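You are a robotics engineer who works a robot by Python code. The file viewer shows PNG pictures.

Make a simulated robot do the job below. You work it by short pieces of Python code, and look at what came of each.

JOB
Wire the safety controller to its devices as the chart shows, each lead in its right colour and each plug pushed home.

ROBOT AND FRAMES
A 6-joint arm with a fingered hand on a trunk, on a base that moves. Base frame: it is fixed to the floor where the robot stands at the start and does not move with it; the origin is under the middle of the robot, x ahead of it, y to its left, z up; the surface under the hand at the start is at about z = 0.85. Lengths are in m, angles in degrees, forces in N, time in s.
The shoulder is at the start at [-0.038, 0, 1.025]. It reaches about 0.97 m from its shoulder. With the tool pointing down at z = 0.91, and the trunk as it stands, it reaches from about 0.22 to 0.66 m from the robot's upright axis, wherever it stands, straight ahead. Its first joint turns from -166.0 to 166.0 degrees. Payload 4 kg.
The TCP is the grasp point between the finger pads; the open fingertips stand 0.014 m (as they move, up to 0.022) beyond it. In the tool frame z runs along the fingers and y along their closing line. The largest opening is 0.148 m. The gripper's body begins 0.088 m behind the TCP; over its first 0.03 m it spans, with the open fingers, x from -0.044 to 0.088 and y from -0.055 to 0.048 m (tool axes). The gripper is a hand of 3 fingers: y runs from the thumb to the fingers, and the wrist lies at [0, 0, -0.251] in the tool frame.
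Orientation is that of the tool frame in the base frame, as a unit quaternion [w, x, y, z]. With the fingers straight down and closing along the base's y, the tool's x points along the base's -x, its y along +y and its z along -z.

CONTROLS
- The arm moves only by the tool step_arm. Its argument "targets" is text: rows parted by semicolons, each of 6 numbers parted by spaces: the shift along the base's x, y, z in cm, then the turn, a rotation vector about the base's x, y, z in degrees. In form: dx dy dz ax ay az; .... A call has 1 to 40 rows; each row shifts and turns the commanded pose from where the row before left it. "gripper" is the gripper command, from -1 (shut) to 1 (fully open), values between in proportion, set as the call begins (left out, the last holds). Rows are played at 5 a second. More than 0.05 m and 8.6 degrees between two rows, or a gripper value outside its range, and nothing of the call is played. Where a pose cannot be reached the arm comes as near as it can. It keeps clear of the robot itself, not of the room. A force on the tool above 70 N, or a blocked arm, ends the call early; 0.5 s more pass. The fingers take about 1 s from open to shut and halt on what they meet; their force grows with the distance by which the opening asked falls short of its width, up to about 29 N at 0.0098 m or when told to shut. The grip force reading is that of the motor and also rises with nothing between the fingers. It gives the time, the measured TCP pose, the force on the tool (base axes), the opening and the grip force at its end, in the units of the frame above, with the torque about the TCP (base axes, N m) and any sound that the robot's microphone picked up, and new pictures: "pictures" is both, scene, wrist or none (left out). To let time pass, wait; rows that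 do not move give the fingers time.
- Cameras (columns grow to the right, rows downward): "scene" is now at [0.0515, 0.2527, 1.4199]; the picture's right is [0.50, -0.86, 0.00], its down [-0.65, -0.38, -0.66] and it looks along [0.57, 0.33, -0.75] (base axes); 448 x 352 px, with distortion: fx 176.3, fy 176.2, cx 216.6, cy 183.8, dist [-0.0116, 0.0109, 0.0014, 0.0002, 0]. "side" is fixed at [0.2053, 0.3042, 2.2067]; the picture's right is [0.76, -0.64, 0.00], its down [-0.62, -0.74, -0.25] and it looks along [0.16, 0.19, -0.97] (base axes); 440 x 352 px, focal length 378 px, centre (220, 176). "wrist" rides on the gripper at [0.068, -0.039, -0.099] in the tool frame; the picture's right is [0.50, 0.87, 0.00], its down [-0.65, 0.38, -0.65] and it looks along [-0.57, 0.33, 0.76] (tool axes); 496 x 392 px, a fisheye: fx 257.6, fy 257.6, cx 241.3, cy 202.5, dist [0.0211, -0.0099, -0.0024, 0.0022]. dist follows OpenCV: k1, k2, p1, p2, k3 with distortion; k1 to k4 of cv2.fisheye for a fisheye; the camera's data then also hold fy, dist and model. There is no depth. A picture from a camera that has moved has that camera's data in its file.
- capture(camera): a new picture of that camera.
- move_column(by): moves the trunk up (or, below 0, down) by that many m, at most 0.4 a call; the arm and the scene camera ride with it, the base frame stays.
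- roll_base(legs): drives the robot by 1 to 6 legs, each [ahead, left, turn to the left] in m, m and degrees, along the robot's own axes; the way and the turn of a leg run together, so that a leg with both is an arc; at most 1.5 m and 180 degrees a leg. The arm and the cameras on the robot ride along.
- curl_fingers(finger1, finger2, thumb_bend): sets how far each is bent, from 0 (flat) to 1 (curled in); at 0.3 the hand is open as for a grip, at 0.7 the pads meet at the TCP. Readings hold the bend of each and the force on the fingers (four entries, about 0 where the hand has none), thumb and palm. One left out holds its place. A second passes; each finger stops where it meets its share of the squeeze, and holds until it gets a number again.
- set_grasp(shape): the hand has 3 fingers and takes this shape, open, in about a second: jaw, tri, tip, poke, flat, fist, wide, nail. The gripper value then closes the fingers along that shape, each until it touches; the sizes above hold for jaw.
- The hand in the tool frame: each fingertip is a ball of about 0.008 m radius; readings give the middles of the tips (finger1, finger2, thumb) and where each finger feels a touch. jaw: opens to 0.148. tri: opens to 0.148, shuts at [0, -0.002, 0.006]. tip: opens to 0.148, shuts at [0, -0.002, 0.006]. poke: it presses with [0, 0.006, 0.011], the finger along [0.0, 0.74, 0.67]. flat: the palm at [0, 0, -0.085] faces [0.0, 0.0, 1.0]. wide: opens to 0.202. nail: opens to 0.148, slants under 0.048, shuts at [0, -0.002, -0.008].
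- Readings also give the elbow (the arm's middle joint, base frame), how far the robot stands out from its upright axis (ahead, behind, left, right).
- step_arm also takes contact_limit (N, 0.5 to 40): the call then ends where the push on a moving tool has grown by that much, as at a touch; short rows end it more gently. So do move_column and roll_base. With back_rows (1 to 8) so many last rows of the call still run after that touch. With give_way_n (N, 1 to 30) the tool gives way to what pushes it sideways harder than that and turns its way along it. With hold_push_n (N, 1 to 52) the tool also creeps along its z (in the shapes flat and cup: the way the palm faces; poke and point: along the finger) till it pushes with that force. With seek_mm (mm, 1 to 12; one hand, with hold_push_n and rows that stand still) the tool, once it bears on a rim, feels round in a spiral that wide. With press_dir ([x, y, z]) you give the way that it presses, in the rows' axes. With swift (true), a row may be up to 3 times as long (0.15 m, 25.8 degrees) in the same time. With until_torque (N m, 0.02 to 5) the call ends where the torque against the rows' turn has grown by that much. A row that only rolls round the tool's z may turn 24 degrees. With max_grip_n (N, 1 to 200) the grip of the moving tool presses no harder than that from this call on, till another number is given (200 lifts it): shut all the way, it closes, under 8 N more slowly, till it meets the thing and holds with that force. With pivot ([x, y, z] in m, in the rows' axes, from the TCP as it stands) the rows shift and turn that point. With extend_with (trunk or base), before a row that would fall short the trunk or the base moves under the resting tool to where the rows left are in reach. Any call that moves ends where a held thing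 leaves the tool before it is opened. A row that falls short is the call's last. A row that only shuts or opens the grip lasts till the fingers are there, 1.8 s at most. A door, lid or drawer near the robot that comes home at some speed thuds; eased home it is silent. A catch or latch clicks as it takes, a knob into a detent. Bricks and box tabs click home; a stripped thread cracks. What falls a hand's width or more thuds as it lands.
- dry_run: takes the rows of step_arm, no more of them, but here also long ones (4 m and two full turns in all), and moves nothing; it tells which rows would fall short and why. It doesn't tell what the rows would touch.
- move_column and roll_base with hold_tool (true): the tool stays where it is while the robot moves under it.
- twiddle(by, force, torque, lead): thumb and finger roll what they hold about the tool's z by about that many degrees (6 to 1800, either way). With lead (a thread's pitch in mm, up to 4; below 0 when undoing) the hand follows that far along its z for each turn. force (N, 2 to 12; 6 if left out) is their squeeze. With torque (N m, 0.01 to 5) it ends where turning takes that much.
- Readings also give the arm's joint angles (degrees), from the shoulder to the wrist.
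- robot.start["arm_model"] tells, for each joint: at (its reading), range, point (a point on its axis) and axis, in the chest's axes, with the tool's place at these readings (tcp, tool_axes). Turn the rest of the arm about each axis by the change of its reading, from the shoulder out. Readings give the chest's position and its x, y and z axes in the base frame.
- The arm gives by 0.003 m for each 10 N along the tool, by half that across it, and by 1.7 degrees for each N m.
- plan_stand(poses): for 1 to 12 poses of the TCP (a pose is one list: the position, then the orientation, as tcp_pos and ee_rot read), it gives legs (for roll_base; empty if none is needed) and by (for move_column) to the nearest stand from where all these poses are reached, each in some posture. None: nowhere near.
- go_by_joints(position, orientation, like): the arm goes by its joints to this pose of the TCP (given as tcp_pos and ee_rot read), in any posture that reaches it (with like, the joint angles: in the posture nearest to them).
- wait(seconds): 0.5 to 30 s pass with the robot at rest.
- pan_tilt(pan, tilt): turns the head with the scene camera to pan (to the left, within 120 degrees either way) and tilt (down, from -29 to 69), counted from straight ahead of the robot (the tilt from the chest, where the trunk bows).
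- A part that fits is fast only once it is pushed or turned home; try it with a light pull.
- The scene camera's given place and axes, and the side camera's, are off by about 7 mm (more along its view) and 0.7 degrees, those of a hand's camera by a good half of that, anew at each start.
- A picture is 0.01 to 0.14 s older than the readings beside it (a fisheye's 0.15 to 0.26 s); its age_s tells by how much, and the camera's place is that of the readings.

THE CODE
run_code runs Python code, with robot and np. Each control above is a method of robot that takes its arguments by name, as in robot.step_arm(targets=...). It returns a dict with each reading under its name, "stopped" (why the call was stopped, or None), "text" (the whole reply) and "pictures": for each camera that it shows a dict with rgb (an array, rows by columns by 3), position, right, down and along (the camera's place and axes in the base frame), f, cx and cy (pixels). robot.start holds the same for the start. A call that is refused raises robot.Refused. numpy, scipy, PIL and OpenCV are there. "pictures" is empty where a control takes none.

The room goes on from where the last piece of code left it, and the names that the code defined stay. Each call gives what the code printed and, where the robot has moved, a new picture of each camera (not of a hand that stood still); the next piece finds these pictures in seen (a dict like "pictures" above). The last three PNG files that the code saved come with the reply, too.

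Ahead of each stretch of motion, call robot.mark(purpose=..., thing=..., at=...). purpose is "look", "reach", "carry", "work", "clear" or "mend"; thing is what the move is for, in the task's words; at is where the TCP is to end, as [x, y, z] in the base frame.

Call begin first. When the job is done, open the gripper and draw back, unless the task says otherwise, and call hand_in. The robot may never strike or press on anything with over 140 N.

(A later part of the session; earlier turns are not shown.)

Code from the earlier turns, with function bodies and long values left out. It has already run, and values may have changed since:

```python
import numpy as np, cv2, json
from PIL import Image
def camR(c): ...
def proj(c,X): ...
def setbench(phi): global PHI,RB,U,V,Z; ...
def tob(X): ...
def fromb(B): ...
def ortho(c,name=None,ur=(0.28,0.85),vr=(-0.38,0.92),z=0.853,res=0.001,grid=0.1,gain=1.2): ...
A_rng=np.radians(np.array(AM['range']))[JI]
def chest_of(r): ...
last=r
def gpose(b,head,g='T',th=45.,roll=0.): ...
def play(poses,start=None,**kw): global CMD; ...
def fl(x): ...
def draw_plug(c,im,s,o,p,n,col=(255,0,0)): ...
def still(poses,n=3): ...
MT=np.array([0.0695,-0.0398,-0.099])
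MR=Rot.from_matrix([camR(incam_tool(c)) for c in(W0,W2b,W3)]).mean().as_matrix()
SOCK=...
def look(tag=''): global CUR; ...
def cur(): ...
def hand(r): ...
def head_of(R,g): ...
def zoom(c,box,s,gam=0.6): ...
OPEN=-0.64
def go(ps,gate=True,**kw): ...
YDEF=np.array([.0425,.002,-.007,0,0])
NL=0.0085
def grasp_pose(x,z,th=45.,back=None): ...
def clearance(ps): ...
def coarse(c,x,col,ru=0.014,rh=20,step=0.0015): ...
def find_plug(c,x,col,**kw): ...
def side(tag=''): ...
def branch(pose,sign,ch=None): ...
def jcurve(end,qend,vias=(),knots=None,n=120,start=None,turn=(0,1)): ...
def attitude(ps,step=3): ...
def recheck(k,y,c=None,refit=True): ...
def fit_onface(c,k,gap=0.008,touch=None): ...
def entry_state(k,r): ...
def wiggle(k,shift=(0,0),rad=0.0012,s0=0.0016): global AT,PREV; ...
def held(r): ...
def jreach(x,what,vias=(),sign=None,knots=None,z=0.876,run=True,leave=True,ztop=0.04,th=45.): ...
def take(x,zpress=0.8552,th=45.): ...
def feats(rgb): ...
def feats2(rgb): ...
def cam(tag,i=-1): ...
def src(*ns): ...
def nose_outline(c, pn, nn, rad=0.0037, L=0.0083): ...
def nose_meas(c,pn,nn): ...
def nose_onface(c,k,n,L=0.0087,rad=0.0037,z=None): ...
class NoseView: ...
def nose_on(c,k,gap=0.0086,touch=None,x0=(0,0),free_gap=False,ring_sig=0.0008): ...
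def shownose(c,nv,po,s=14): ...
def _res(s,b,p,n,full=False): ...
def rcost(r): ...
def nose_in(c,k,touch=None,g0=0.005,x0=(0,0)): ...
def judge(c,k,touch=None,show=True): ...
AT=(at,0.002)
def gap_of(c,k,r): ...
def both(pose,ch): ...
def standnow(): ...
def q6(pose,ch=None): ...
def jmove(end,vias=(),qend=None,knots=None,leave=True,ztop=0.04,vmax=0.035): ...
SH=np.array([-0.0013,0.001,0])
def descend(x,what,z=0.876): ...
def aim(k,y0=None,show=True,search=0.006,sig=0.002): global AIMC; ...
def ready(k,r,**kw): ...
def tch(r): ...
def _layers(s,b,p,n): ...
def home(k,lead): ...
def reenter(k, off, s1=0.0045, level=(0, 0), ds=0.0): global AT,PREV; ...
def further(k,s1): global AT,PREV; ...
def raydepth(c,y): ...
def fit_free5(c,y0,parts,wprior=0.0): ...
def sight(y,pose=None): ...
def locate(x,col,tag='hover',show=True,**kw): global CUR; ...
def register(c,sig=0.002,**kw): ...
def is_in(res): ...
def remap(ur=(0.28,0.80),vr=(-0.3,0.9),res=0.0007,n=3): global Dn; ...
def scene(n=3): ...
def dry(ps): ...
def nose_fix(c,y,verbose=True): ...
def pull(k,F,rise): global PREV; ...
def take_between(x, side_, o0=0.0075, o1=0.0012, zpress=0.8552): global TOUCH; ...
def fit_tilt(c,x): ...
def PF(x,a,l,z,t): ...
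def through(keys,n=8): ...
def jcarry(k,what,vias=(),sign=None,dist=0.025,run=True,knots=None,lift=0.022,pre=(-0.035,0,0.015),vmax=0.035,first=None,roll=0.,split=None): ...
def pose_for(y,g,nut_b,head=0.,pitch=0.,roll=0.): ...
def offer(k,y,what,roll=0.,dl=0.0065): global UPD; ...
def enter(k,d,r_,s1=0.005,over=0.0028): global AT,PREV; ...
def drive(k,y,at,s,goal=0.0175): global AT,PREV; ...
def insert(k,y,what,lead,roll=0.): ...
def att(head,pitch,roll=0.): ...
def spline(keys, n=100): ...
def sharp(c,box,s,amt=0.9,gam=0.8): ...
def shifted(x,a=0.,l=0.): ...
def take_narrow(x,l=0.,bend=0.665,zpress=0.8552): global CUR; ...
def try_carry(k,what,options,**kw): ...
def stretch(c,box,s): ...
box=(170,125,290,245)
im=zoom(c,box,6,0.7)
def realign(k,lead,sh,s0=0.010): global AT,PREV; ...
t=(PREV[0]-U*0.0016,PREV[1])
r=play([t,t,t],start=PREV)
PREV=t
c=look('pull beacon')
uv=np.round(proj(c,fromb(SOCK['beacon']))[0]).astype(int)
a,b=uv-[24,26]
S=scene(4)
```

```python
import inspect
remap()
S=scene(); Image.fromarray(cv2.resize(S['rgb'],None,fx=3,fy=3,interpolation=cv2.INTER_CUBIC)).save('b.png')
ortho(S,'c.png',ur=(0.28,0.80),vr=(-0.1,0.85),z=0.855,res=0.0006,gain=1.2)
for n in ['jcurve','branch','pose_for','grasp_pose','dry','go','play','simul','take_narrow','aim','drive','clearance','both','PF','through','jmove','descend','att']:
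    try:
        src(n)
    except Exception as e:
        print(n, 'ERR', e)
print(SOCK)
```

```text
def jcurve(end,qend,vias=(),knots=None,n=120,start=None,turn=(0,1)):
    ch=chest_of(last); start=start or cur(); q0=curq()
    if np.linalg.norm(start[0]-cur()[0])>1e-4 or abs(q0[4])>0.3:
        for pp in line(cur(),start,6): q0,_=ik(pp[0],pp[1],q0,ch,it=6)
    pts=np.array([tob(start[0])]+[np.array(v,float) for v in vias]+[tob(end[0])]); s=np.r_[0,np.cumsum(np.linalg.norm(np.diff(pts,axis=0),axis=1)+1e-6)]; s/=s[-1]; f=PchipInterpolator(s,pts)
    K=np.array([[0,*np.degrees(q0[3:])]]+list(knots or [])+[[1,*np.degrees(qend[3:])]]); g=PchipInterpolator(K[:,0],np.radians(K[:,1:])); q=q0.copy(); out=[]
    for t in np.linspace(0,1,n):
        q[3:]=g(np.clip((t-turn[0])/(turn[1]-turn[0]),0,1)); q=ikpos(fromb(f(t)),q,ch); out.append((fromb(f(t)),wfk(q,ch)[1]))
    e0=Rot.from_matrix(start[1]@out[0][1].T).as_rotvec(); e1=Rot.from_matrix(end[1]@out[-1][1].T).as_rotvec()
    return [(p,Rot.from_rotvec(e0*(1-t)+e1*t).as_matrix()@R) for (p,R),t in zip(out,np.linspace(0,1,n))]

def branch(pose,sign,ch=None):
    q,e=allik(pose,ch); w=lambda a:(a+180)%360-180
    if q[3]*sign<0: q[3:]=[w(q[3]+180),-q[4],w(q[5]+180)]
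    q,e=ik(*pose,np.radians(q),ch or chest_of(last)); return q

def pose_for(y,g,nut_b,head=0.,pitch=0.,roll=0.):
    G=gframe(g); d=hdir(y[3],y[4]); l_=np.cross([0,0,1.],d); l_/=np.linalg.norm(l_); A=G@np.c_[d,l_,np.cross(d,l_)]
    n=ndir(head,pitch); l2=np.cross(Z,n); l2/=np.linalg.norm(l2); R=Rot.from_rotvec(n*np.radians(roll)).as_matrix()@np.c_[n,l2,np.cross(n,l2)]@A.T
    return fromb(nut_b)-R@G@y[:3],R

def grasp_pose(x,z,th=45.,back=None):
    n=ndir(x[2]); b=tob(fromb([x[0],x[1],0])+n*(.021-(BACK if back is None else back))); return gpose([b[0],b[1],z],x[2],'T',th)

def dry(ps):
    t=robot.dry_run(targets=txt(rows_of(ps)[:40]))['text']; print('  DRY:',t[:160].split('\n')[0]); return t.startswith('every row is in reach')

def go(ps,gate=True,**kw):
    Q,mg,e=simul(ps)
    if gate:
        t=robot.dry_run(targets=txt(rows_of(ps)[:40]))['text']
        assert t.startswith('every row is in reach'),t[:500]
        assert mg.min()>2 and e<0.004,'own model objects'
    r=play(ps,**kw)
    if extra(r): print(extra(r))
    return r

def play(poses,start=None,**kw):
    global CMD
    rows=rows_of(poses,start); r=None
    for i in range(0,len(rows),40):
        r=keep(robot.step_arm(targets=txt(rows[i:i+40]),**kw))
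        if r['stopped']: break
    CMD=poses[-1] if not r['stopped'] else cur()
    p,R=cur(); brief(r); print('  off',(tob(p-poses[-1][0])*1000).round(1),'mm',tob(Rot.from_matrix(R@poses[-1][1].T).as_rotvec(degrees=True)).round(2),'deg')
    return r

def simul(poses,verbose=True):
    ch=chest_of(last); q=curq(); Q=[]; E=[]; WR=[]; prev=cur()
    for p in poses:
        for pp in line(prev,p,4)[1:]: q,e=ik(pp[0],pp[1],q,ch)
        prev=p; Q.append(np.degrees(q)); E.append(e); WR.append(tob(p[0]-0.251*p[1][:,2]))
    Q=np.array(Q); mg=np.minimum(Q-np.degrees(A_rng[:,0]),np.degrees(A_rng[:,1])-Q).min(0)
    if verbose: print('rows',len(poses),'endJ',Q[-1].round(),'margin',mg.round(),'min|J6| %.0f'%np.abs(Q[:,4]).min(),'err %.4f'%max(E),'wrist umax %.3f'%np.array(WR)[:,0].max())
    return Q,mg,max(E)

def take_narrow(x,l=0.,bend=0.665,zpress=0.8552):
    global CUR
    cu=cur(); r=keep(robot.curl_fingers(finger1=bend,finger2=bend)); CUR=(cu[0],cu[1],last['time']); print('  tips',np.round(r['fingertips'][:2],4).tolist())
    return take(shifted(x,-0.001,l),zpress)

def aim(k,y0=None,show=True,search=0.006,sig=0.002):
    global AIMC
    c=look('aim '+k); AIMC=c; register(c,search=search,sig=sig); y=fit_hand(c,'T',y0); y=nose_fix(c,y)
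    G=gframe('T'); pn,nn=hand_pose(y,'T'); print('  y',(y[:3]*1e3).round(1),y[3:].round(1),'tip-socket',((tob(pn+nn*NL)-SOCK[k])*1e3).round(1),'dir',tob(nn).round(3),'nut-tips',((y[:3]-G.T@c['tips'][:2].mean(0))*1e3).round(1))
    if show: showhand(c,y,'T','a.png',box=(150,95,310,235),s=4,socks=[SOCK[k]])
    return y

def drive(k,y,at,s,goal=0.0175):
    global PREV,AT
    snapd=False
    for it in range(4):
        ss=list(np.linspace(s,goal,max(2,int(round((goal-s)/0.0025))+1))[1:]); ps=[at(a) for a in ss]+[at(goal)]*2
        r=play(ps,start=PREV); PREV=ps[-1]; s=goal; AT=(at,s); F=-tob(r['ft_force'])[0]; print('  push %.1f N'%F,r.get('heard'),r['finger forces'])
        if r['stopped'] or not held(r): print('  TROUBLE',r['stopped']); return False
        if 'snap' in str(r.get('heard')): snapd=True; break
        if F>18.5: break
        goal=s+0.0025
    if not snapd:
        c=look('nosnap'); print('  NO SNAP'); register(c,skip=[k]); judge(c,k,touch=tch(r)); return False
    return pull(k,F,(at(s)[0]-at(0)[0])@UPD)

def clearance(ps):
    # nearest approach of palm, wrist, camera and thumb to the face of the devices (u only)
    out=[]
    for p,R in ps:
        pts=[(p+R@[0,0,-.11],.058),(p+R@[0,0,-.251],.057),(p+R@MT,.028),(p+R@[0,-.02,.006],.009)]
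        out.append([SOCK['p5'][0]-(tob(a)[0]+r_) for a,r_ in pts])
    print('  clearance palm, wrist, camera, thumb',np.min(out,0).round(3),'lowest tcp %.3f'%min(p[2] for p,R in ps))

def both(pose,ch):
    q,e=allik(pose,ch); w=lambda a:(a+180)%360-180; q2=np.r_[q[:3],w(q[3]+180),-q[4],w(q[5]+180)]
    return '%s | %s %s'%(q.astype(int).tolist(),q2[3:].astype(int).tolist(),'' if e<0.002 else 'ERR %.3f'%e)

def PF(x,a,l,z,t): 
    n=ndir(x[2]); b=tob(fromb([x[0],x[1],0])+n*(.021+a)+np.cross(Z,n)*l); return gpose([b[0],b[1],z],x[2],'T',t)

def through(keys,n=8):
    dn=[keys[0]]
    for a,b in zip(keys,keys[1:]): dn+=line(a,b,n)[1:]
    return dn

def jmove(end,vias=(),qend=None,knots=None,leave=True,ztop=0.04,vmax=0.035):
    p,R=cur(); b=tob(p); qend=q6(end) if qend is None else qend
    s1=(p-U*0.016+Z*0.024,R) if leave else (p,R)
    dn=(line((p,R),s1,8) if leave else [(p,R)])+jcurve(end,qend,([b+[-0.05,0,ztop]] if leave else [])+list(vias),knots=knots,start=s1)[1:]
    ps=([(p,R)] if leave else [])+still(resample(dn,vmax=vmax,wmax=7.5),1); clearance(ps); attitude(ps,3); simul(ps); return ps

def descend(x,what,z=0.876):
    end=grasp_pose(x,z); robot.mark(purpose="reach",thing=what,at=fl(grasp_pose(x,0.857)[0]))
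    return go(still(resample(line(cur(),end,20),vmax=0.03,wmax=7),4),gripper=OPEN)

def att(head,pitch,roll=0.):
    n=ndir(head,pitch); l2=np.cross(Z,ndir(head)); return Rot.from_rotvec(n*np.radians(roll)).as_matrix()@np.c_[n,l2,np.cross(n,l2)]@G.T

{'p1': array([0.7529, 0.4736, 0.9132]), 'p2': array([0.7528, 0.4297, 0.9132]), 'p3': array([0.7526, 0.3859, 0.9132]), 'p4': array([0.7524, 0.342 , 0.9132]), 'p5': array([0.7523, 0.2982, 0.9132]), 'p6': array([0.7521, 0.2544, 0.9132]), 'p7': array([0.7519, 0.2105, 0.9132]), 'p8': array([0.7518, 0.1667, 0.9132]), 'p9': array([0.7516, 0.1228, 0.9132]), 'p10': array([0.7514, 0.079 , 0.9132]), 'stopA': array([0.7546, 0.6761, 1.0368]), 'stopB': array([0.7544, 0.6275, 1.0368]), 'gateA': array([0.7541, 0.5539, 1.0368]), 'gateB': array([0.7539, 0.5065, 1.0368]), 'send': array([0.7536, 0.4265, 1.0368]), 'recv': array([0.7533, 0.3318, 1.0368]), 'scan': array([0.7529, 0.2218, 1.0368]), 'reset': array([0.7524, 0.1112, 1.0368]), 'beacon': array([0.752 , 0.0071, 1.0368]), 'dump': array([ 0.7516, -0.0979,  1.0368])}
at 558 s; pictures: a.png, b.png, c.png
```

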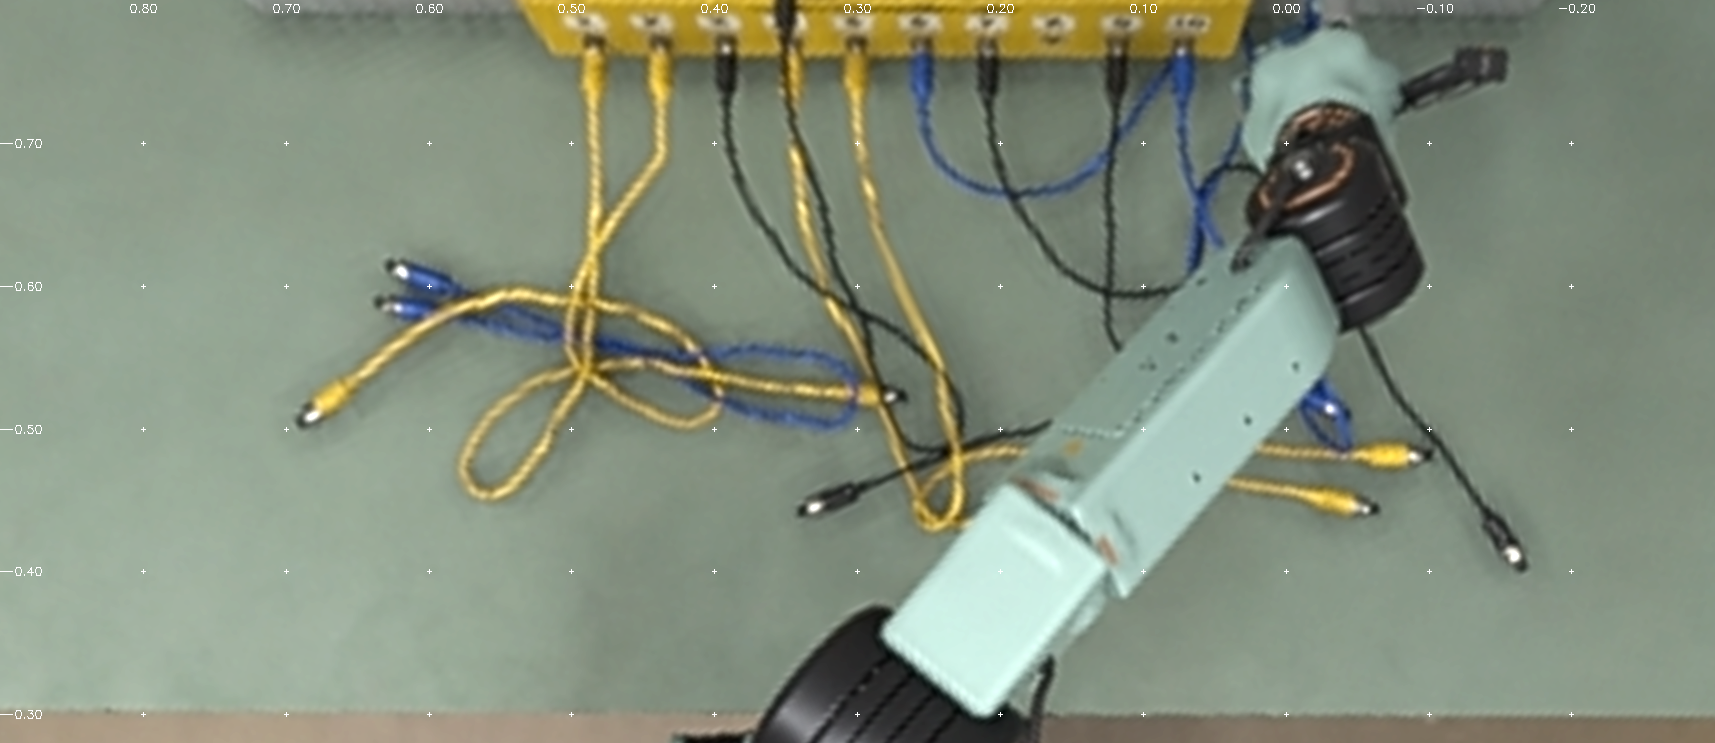

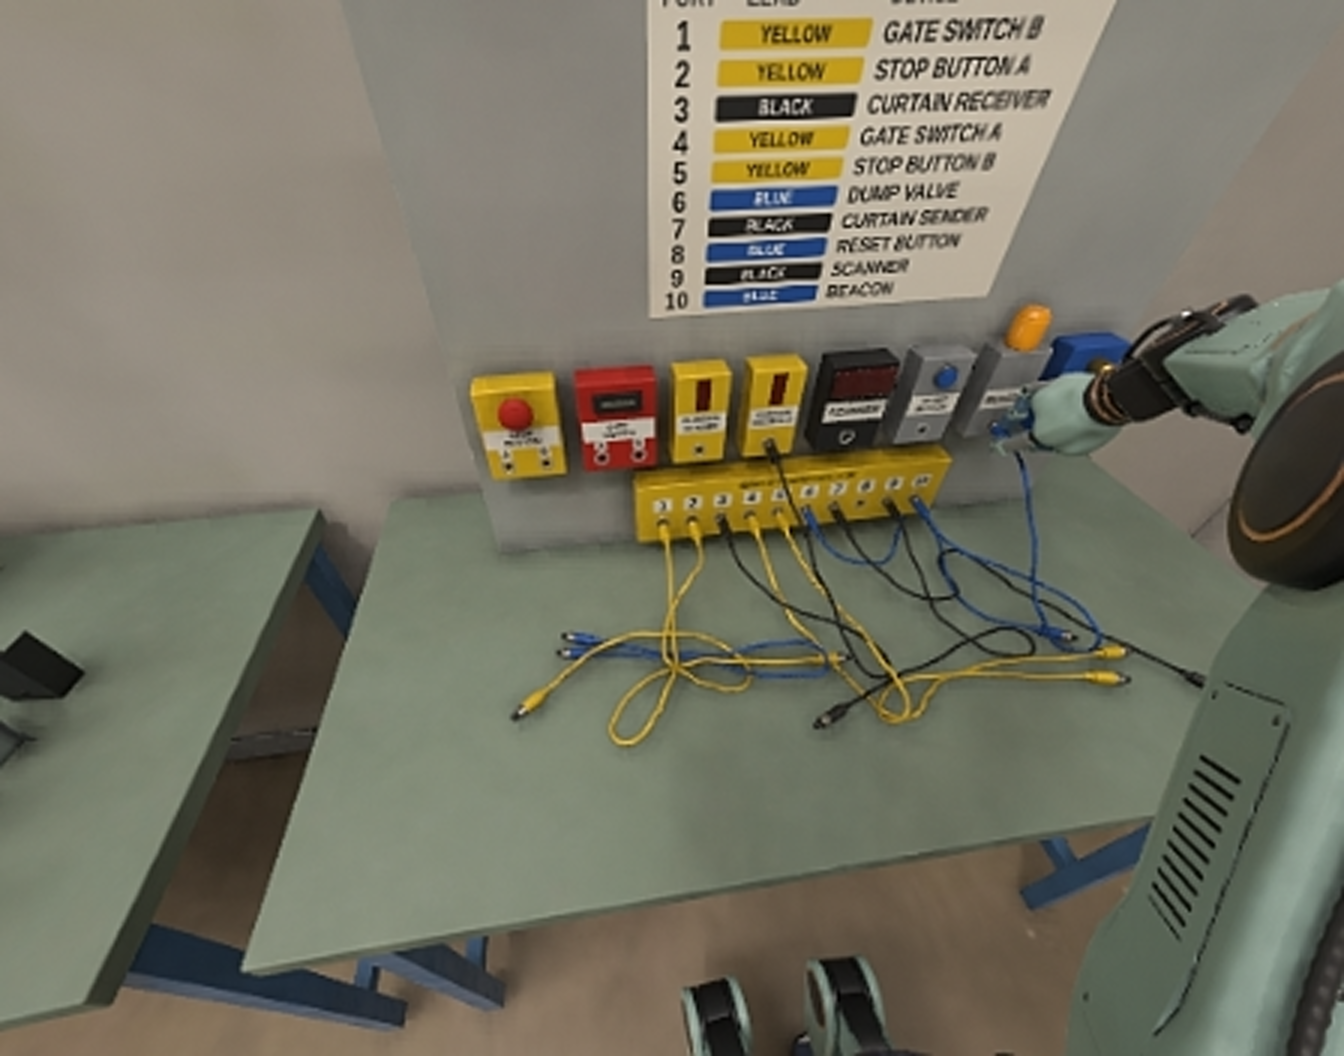

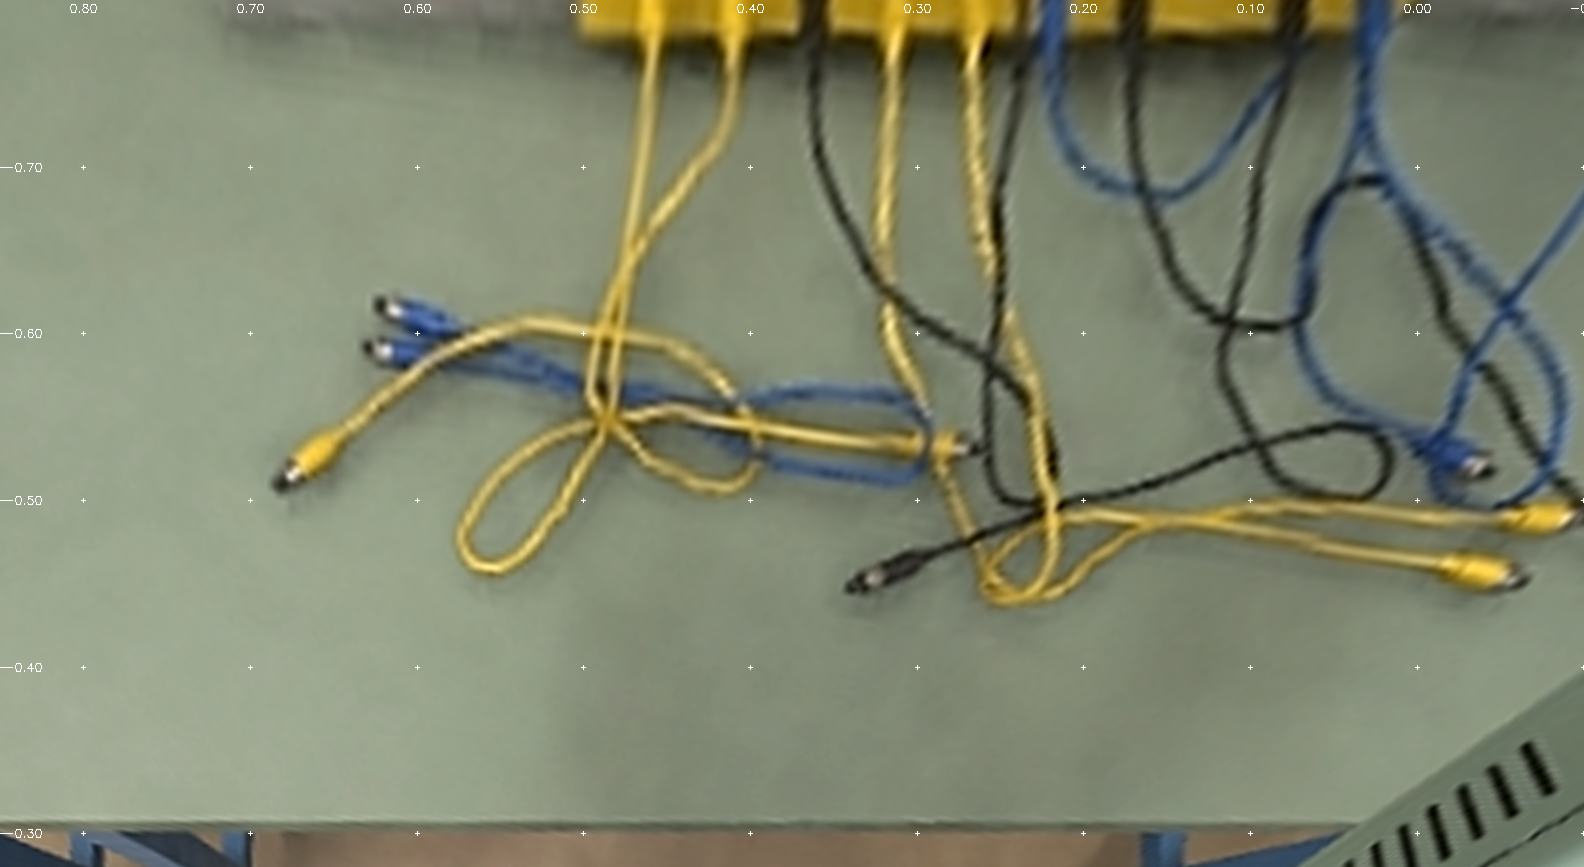

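```python
ss=[side() for i in range(6)]; D6=dict(ss[-1]); D6['rgb']=np.mean([s_['rgb'] for s_ in ss],0).round().astype(np.uint8)
sc=[scene() for i in range(6)]; S6=dict(sc[-1]); S6['rgb']=np.mean([s_['rgb'] for s_ in sc],0).round().astype(np.uint8)
ortho(D6,'a.png',ur=(0.42,0.74),vr=(0.2,0.72),z=0.857,res=0.00035,gain=1.35)
ortho(S6,'b.png',ur=(0.42,0.74),vr=(0.2,0.72),z=0.857,res=0.00035,gain=1.25)
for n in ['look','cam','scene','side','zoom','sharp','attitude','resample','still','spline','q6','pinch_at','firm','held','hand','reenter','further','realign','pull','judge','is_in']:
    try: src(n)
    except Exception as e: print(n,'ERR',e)
```

```text
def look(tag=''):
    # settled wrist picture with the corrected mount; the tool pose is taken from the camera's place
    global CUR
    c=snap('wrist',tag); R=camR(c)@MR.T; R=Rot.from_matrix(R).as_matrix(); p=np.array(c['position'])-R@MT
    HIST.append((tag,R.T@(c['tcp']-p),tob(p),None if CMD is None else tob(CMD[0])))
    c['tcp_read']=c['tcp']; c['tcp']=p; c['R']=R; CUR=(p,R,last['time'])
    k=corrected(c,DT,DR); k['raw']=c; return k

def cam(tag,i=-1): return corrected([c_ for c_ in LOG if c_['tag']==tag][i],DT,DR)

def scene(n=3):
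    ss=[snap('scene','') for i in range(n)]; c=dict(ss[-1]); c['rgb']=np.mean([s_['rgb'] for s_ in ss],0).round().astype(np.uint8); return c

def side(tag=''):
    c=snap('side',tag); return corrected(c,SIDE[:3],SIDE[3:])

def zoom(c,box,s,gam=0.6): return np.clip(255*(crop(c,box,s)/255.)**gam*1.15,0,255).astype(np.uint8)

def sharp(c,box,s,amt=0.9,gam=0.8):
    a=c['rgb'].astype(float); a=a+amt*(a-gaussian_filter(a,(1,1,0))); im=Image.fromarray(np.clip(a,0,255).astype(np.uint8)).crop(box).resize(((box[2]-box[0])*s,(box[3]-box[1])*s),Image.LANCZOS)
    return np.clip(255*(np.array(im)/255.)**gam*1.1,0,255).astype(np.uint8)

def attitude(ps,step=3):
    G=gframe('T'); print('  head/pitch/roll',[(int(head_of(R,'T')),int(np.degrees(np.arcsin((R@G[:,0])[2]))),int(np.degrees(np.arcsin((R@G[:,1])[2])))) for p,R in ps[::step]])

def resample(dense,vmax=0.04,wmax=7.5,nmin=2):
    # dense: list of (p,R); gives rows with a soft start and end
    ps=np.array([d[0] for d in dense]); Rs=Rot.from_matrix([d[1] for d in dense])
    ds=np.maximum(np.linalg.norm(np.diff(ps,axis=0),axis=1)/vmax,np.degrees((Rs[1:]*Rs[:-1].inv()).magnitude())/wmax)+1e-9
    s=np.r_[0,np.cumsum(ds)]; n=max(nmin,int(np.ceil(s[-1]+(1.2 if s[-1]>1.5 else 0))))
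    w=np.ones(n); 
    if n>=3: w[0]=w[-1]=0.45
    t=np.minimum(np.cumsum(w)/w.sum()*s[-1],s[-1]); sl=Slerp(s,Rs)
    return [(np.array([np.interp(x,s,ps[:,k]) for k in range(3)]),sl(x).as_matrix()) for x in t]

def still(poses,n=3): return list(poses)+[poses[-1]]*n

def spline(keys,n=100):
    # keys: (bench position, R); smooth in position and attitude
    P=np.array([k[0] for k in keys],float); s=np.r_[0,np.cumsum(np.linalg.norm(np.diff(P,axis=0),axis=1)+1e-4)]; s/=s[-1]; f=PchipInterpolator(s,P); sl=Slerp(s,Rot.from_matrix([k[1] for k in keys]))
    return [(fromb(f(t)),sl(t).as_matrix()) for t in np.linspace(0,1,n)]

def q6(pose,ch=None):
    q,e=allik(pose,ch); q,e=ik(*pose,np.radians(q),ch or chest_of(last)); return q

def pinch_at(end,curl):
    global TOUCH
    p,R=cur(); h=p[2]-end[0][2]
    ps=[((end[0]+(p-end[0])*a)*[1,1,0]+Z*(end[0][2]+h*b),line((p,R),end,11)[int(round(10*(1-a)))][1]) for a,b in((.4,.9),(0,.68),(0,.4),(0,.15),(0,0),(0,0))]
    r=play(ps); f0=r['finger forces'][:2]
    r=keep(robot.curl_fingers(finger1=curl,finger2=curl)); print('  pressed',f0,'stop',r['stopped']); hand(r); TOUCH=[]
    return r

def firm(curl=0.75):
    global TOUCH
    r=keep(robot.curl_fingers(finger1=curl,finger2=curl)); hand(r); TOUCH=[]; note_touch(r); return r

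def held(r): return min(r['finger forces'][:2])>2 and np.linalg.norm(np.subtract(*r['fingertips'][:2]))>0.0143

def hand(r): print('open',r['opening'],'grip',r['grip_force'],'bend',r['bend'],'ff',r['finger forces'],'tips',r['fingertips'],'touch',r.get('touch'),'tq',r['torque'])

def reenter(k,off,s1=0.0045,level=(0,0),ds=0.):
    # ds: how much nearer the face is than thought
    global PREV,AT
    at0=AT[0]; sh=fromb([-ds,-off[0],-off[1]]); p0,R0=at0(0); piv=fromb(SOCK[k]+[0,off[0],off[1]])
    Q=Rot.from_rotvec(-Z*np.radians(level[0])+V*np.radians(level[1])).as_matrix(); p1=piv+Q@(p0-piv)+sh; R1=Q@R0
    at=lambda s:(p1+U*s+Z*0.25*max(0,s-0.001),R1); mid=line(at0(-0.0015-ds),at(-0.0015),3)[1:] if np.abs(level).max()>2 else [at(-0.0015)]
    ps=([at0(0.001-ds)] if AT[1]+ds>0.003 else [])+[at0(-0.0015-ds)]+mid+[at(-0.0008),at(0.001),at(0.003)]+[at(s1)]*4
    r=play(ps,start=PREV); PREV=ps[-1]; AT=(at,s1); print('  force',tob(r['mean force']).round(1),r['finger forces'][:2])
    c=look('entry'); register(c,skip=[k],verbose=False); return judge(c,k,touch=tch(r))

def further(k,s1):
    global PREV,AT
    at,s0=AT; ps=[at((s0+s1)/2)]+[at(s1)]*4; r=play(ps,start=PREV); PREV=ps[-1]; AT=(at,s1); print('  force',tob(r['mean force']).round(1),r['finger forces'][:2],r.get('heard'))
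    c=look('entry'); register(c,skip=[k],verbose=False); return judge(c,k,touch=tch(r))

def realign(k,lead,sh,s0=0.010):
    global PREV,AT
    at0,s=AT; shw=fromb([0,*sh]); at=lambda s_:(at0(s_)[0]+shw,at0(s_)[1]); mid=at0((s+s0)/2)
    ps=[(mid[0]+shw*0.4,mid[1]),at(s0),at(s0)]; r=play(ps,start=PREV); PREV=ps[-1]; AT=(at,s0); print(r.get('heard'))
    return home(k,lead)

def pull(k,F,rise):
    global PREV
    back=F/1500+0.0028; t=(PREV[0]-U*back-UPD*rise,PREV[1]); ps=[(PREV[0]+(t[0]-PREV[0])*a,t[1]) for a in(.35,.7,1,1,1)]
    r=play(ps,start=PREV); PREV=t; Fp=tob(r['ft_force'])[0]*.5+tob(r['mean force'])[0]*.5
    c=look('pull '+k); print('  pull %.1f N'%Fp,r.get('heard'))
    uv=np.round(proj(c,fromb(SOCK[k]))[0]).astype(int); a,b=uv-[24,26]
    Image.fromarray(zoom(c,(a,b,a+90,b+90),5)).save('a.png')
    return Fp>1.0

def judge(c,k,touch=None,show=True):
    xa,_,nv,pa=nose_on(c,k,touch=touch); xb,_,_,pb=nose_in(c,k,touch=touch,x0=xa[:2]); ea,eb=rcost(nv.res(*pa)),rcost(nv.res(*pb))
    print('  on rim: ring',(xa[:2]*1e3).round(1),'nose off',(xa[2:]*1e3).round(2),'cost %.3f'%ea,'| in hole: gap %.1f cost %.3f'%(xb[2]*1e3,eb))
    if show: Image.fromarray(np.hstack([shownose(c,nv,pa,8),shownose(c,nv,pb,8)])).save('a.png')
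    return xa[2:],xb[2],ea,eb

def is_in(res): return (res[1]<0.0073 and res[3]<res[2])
at 558 s; pictures: a.png, b.png
```

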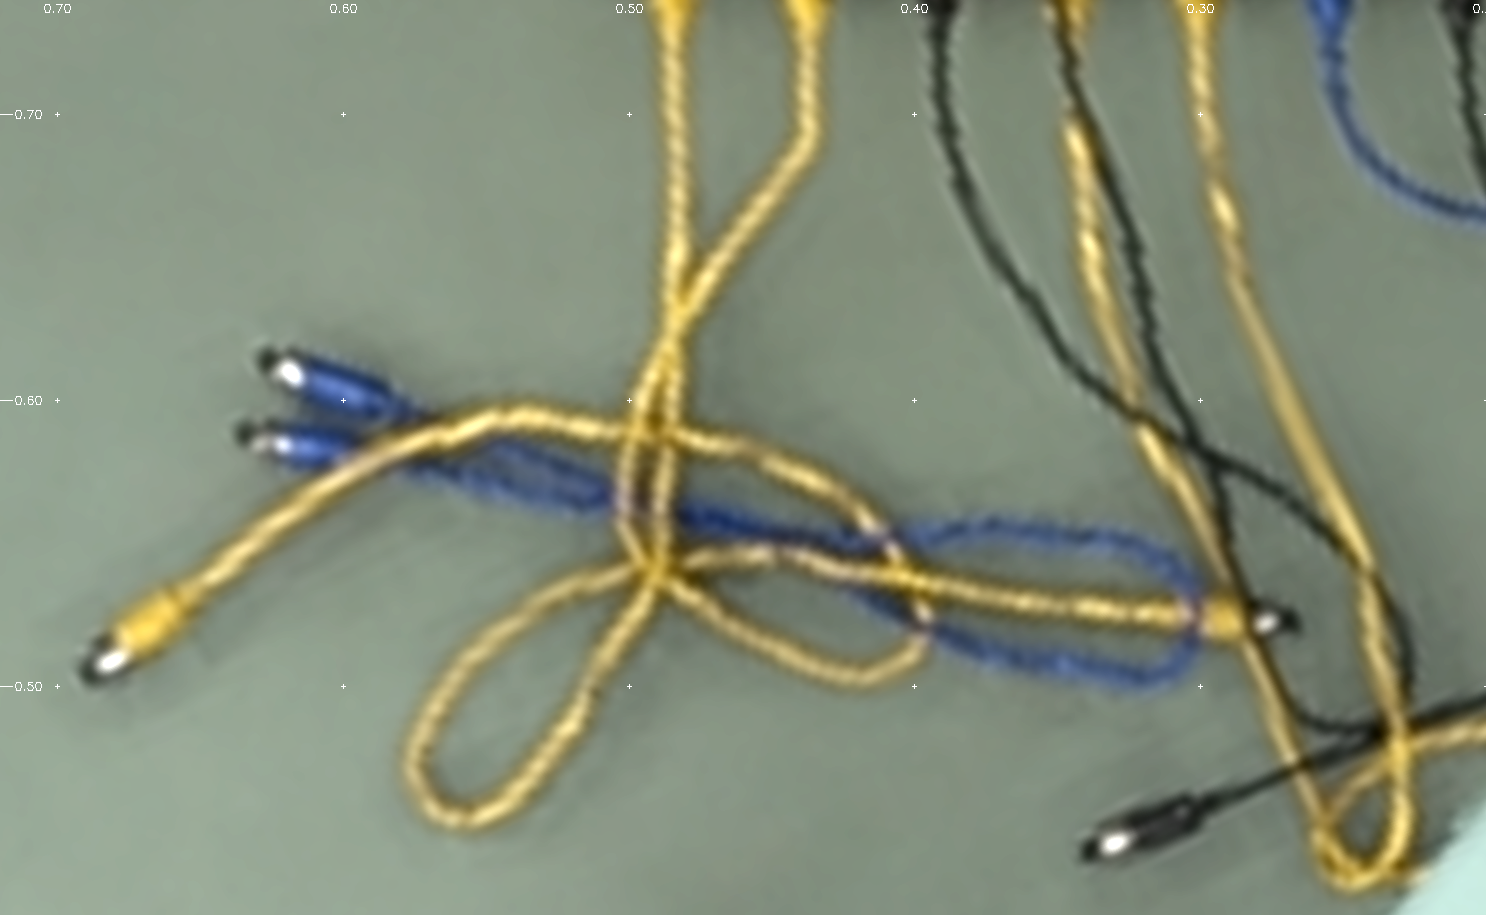

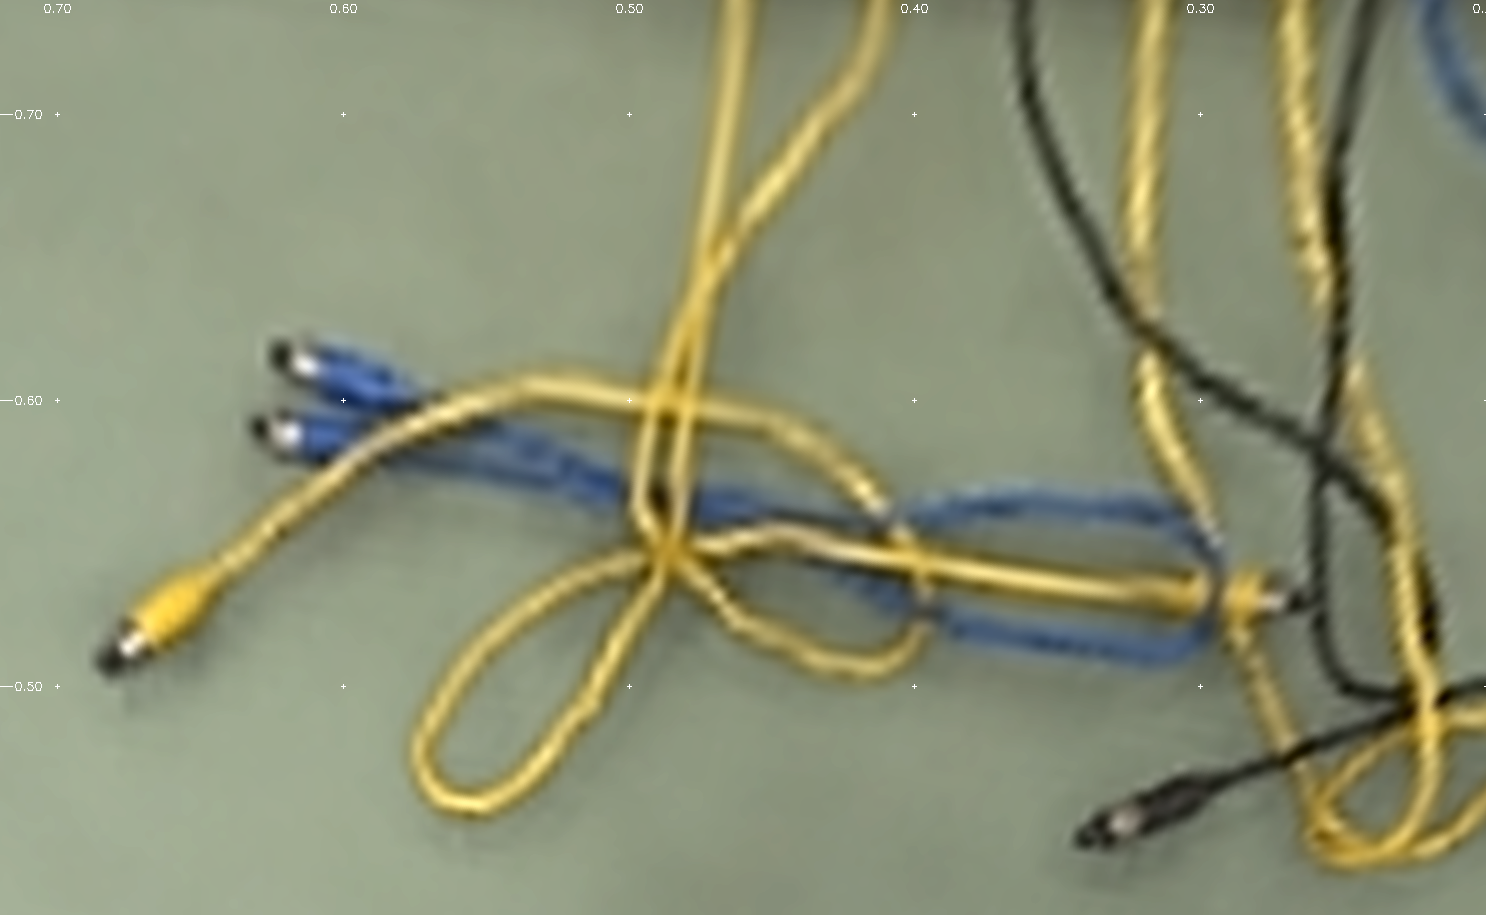

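```python
x0,e=find_plug(D6,[0.52,0.675,128],'yellow' if 'yellow' in str(inspect.signature(coarse)) else 'y') if False else (None,None)
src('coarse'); print(SH)
```

```text
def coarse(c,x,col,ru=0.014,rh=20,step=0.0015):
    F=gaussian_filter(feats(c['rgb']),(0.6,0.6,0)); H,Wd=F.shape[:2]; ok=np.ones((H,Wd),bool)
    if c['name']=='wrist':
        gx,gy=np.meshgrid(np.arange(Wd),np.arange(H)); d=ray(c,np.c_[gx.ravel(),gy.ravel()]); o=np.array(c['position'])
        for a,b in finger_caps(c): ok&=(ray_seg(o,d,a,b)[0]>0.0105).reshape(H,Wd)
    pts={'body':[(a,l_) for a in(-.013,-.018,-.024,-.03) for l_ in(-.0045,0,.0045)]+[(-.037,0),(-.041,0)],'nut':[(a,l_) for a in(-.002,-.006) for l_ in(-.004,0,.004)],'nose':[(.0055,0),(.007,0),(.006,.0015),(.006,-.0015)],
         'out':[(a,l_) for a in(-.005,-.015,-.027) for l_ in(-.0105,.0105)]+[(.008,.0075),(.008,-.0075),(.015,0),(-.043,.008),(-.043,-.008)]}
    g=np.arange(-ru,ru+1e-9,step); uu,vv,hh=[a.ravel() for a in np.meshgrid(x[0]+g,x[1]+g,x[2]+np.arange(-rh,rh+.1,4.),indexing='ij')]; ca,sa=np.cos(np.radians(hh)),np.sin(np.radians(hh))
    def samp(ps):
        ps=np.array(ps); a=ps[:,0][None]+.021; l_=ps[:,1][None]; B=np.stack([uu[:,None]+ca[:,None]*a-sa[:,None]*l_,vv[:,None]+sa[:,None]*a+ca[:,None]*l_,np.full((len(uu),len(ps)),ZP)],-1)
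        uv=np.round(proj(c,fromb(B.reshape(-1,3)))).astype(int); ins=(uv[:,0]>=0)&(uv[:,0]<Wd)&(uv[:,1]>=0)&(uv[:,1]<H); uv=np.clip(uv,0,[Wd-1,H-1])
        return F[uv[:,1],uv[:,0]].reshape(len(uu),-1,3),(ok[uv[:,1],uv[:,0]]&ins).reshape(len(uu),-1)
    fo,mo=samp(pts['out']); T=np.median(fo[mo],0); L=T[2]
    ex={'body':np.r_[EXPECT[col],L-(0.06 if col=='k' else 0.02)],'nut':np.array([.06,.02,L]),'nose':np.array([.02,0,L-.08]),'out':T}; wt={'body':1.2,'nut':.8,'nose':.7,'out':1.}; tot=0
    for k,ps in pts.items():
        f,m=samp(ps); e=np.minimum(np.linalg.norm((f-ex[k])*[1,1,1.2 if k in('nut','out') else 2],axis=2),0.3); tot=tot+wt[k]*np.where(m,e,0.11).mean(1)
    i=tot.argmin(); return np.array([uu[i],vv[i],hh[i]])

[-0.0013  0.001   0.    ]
at 558 s; pictures: none, as the robot has not moved
```

```python
x0,e=find_plug(D6,[0.52,0.675,128],'y'); x0=x0+SH; print(x0,e)
ch=chest_of(last)
print('pick',both(grasp_pose(x0,0.876),ch))
for k in ['stopA']:
    for ro in(0,25,-25): print(k,ro,both(pose_for(YDEF,'T',SOCK[k]+[-0.025-NL,0,0.001],roll=ro),ch))
for hd in (0,30,60,90):
    print(hd,both(gpose([0.54,0.32,0.99],hd,'T',45.),ch))
print(np.degrees(A_rng).round())
for sg in(-1,1):
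    print('sign',sg)
    try:
        ps=jreach(x0,'lead',vias=[[0.58,0.12,1.09],[0.54,0.33,1.0],[0.53,0.55,0.96]],sign=sg,run=False); dry(ps)
    except Exception as e_: print(e_)
```

```text
[  0.5195   0.6681 128.9774] 0.021196999551719133
pick [-15, 34, 86, 39, 74, 47] | [-141, -74, -133] 
stopA 0 [-39, 16, 93, -58, 38, -103] | [122, -38, 77] 
stopA 25 [-31, 11, 103, -57, 11, -90] | [123, -11, 90] 
stopA -25 [-46, 25, 82, -65, 61, -114] | [115, -61, 66] 
0 [11, -14, 139, 93, 10, 80] | [-87, -10, -100] 
30 [27, -6, 131, 74, 43, 68] | [-106, -43, -112] 
60 [31, 6, 116, 58, 66, 56] | [-122, -66, -124] 
90 [28, 17, 98, 43, 85, 45] | [-137, -85, -135] 
[[-164.  164.]
 [ -84.  118.]
 [   2.  147.]
 [-164.  164.]
 [-115.  115.]
 [-172.  172.]]
sign -1
  clearance palm, wrist, camera, thumb [0.059 0.053 0.062 0.018] lowest tcp 0.887
  head/pitch/roll [(-7, -3, 0), (-1, -7, -3), (16, -12, -3), (42, -15, 3), (71, -12, 7), (99, -6, 6), (126, -1, 0), (128, 0, 0)]
rows 31 endJ [ -15.   34.   86. -141.  -74. -133.] margin [120.  82.  35.  23.  39.  39.] min|J6| 40 err 0.0000 wrist umax 0.642
  DRY: every row is in reach
sign 1
  clearance palm, wrist, camera, thumb [0.059 0.053 0.062 0.018] lowest tcp 0.887
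  head/pitch/roll [(-7, -3, 0), (-22, 0, 10), (-44, 0, 29), (-62, -9, 47), (-77, -30, 47), (-100, -51, 29), (-148, -61, 9), (166, -48, -5), (145, -26, -11), (131, -3, -3), (128, 0, 0)]
rows 43 endJ [-15.  34.  86.  39.  74.  47.] margin [120.  69.  13.  26.  39. 116.] min|J6| 1 err 0.0000 wrist umax 0.642
  DRY: would fall short: row 16 (row 16: the arm can't take that pose from this posture; short by 0.021 m and 6.0 degrees; another posture of the arm reaches the last
at 558 s; pictures: scene, wrist, side
```

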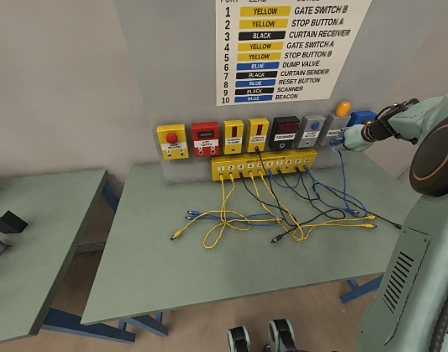

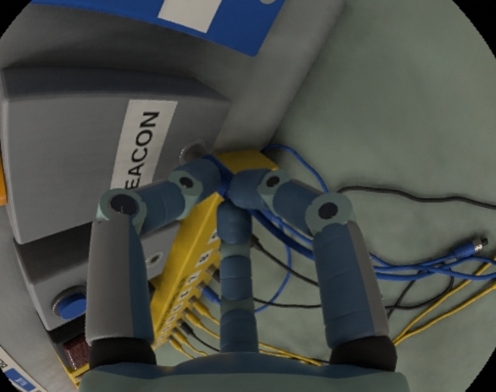

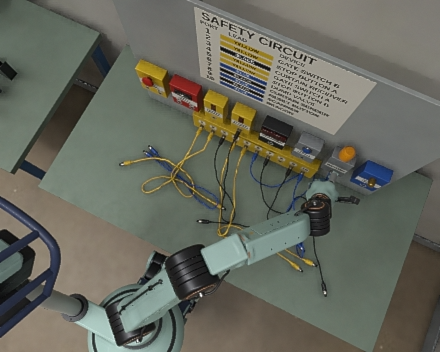

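```python
cw=cam('pull beacon')
def vcam(pose):
    p,R=pose; c=dict(cw); A=R@MR; c['position']=p+R@MT; 
    # find the column order used by camR
    c['right'],c['down'],c['along']=A[:,0],A[:,1],A[:,2]
    return c
print(np.round(camR(cw)-cur()[1]@MR,3))
ps=jreach(x0,'lead',vias=[[0.58,0.12,1.09],[0.55,0.33,0.99],[0.53,0.55,0.96]],sign=-1,run=False); dry(ps)
pts=fromb(np.array([[0.54,0.40,0.86],[0.54,0.49,0.86],[0.63,0.48,0.88],[0.53,0.30,0.86],[0.59,0.58,0.86]]))
for i,pp in enumerate(ps):
    c=vcam(pp); print(i,tob(pp[0]).round(3),int(head_of(pp[1],'T')),np.round(proj(c,pts)).astype(int).tolist(),np.linalg.norm(pts-c['position'],axis=1).round(2))
```

```text
[[ 0.001 -0.     0.003]
 [-0.005  0.003 -0.008]
 [ 0.005 -0.007 -0.006]]
  clearance palm, wrist, camera, thumb [0.059 0.053 0.062 0.018] lowest tcp 0.887
  head/pitch/roll [(-7, -3, 0), (-1, -7, -3), (16, -12, -3), (42, -16, 3), (71, -12, 7), (99, -6, 6), (126, -1, 0), (128, 0, 0)]
rows 31 endJ [ -15.   34.   86. -141.  -74. -133.] margin [120.  83.  37.  23.  39.  39.] min|J6| 40 err 0.0000 wrist umax 0.642
  DRY: every row is in reach
0 [0.706 0.006 1.043] -7 [[272, 380], [252, 390], [219, 368], [306, 368], [222, 384]] [0.55 0.63 0.6  0.48 0.7 ]
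1 [0.698 0.006 1.056] -7 [[272, 373], [252, 384], [220, 362], [305, 360], [222, 379]] [0.56 0.63 0.61 0.48 0.71]
2 [0.672 0.006 1.077] -7 [[264, 359], [245, 371], [213, 349], [295, 344], [215, 367]] [0.56 0.64 0.61 0.49 0.71]
3 [0.641 0.011 1.085] -5 [[245, 343], [226, 356], [195, 332], [275, 326], [198, 352]] [0.56 0.64 0.61 0.49 0.71]
4 [0.618 0.036 1.088] -1 [[232, 322], [212, 336], [181, 311], [263, 304], [184, 333]] [0.54 0.62 0.6  0.47 0.69]
5 [0.601 0.065 1.089] 1 [[223, 302], [202, 317], [171, 290], [257, 283], [173, 314]] [0.52 0.59 0.58 0.45 0.67]
6 [0.588 0.096 1.09 ] 5 [[217, 281], [194, 297], [163, 267], [253, 261], [163, 293]] [0.5  0.57 0.55 0.43 0.64]
7 [0.578 0.129 1.09 ] 10 [[211, 259], [185, 276], [155, 242], [252, 240], [153, 271]] [0.48 0.55 0.53 0.41 0.62]
8 [0.571 0.161 1.081] 16 [[206, 237], [177, 253], [148, 216], [253, 219], [143, 246]] [0.45 0.52 0.5  0.39 0.59]
9 [0.566 0.191 1.066] 23 [[204, 216], [171, 232], [143, 190], [256, 200], [134, 222]] [0.42 0.48 0.47 0.36 0.55]
10 [0.562 0.219 1.048] 29 [[204, 197], [167, 211], [139, 164], [264, 184], [128, 198]] [0.39 0.45 0.43 0.33 0.52]
11 [0.559 0.247 1.03 ] 35 [[207, 179], [165, 190], [138, 139], [275, 170], [123, 174]] [0.35 0.42 0.39 0.3  0.48]
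12 [0.556 0.276 1.012] 42 [[214, 162], [165, 170], [140, 112], [293, 160], [120, 149]] [0.32 0.38 0.36 0.28 0.45]
13 [0.553 0.306 0.997] 49 [[228, 147], [170, 151], [148, 84], [318, 155], [122, 123]] [0.29 0.35 0.32 0.25 0.41]
14 [0.549 0.339 0.988] 57 [[250, 137], [183, 132], [168, 57], [350, 159], [130, 97]] [0.26 0.31 0.29 0.24 0.38]
15 [0.545 0.371 0.983] 64 [[280, 133], [203, 118], [199, 33], [384, 173], [146, 71]] [0.24 0.29 0.26 0.23 0.34]
16 [0.541 0.403 0.978] 71 [[315, 140], [229, 109], [241, 17], [415, 197], [170, 50]] [0.23 0.26 0.23 0.24 0.31]
17 [0.538 0.434 0.975] 78 [[350, 158], [261, 110], [294, 14], [438, 230], [200, 34]] [0.22 0.24 0.21 0.24 0.28]
18 [0.534 0.466 0.971] 85 [[381, 187], [295, 122], [354, 30], [450, 267], [237, 28]] [0.22 0.23 0.19 0.26 0.25]
19 [0.532 0.497 0.968] 92 [[402, 226], [327, 147], [412, 69], [450, 305], [279, 34]] [0.23 0.22 0.18 0.28 0.23]
20 [0.53  0.528 0.964] 99 [[410, 268], [353, 183], [457, 128], [440, 342], [322, 55]] [0.24 0.21 0.18 0.3  0.21]
21 [0.53  0.56  0.958] 106 [[405, 311], [366, 227], [480, 200], [420, 376], [360, 94]] [0.26 0.22 0.19 0.33 0.2 ]
22 [0.53  0.593 0.954] 113 [[391, 350], [368, 274], [480, 272], [395, 404], [388, 149]] [0.28 0.23 0.2  0.36 0.19]
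23 [0.53  0.627 0.948] 119 [[369, 382], [359, 318], [462, 334], [366, 427], [399, 210]] [0.3  0.24 0.23 0.39 0.19]
24 [0.531 0.654 0.936] 126 [[337, 410], [336, 355], [430, 388], [330, 447], [392, 268]] [0.32 0.26 0.24 0.41 0.2 ]
25 [0.531 0.655 0.902] 128 [[314, 434], [313, 382], [412, 430], [306, 465], [382, 299]] [0.31 0.24 0.22 0.4  0.17]
26 [0.531 0.655 0.887] 128 [[307, 444], [305, 394], [408, 447], [300, 474], [378, 313]] [0.3  0.23 0.21 0.39 0.15]
27 [0.531 0.655 0.887] 128 [[307, 444], [305, 394], [408, 447], [300, 474], [378, 313]] [0.3  0.23 0.21 0.39 0.15]
28 [0.531 0.655 0.887] 128 [[307, 444], [305, 394], [408, 447], [300, 474], [378, 313]] [0.3  0.23 0.21 0.39 0.15]
29 [0.531 0.655 0.887] 128 [[307, 444], [305, 394], [408, 447], [300, 474], [378, 313]] [0.3  0.23 0.21 0.39 0.15]
30 [0.531 0.655 0.887] 128 [[307, 444], [305, 394], [408, 447], [300, 474], [378, 313]] [0.3  0.23 0.21 0.39 0.15]
at 558 s; pictures: scene, wrist, side
```

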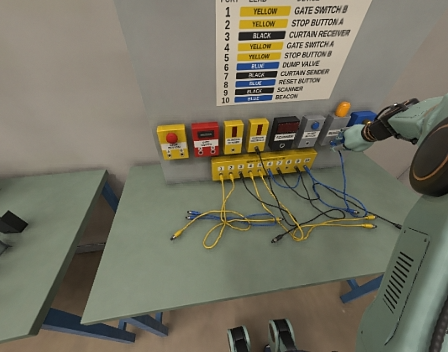

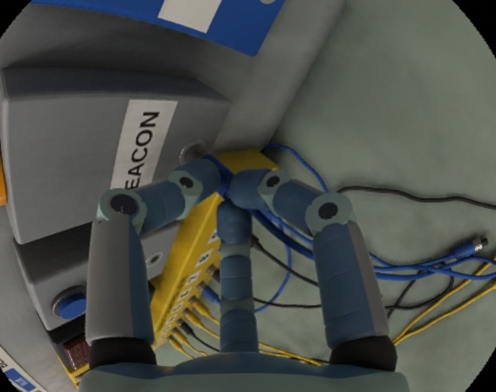

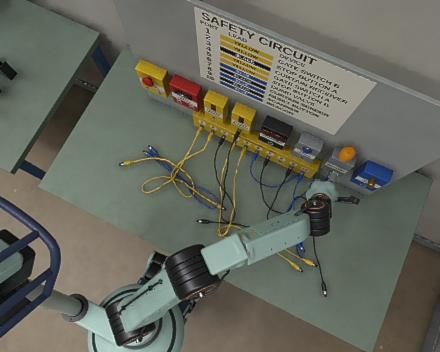

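```python
robot.mark(purpose="reach",thing="yellow lead (port 2)",at=fl(grasp_pose(x0,0.857)[0]))
PS=ps; r=go(still(PS[:17],2),gripper=OPEN)
c=look('tangle L'); Image.fromarray(sharp(c,(100,0,480,260),4)).save('a.png')
ortho(c,'b.png',ur=(0.42,0.70),vr=(0.22,0.66),z=0.857,res=0.0003,gain=1.3)
```

```text
rows 19 endJ [  14.    8.  109. -140.  -64. -104.] margin [120.  83.  37.  24.  51.  68.] min|J6| 40 err 0.0000 wrist umax 0.543
t 561.7 stop None tcpB [0.5391 0.4015 0.9782] F [-0.5  0.3 -0.3] J [14.1, 7.2, 109.8, -140.1, -63.0, -103.7]
  off [-2.2 -1.2 -0.1] mm [-0.31 -0.22 -0.27] deg
at 562 s; pictures: scene, wrist, side, a.png, b.png
```

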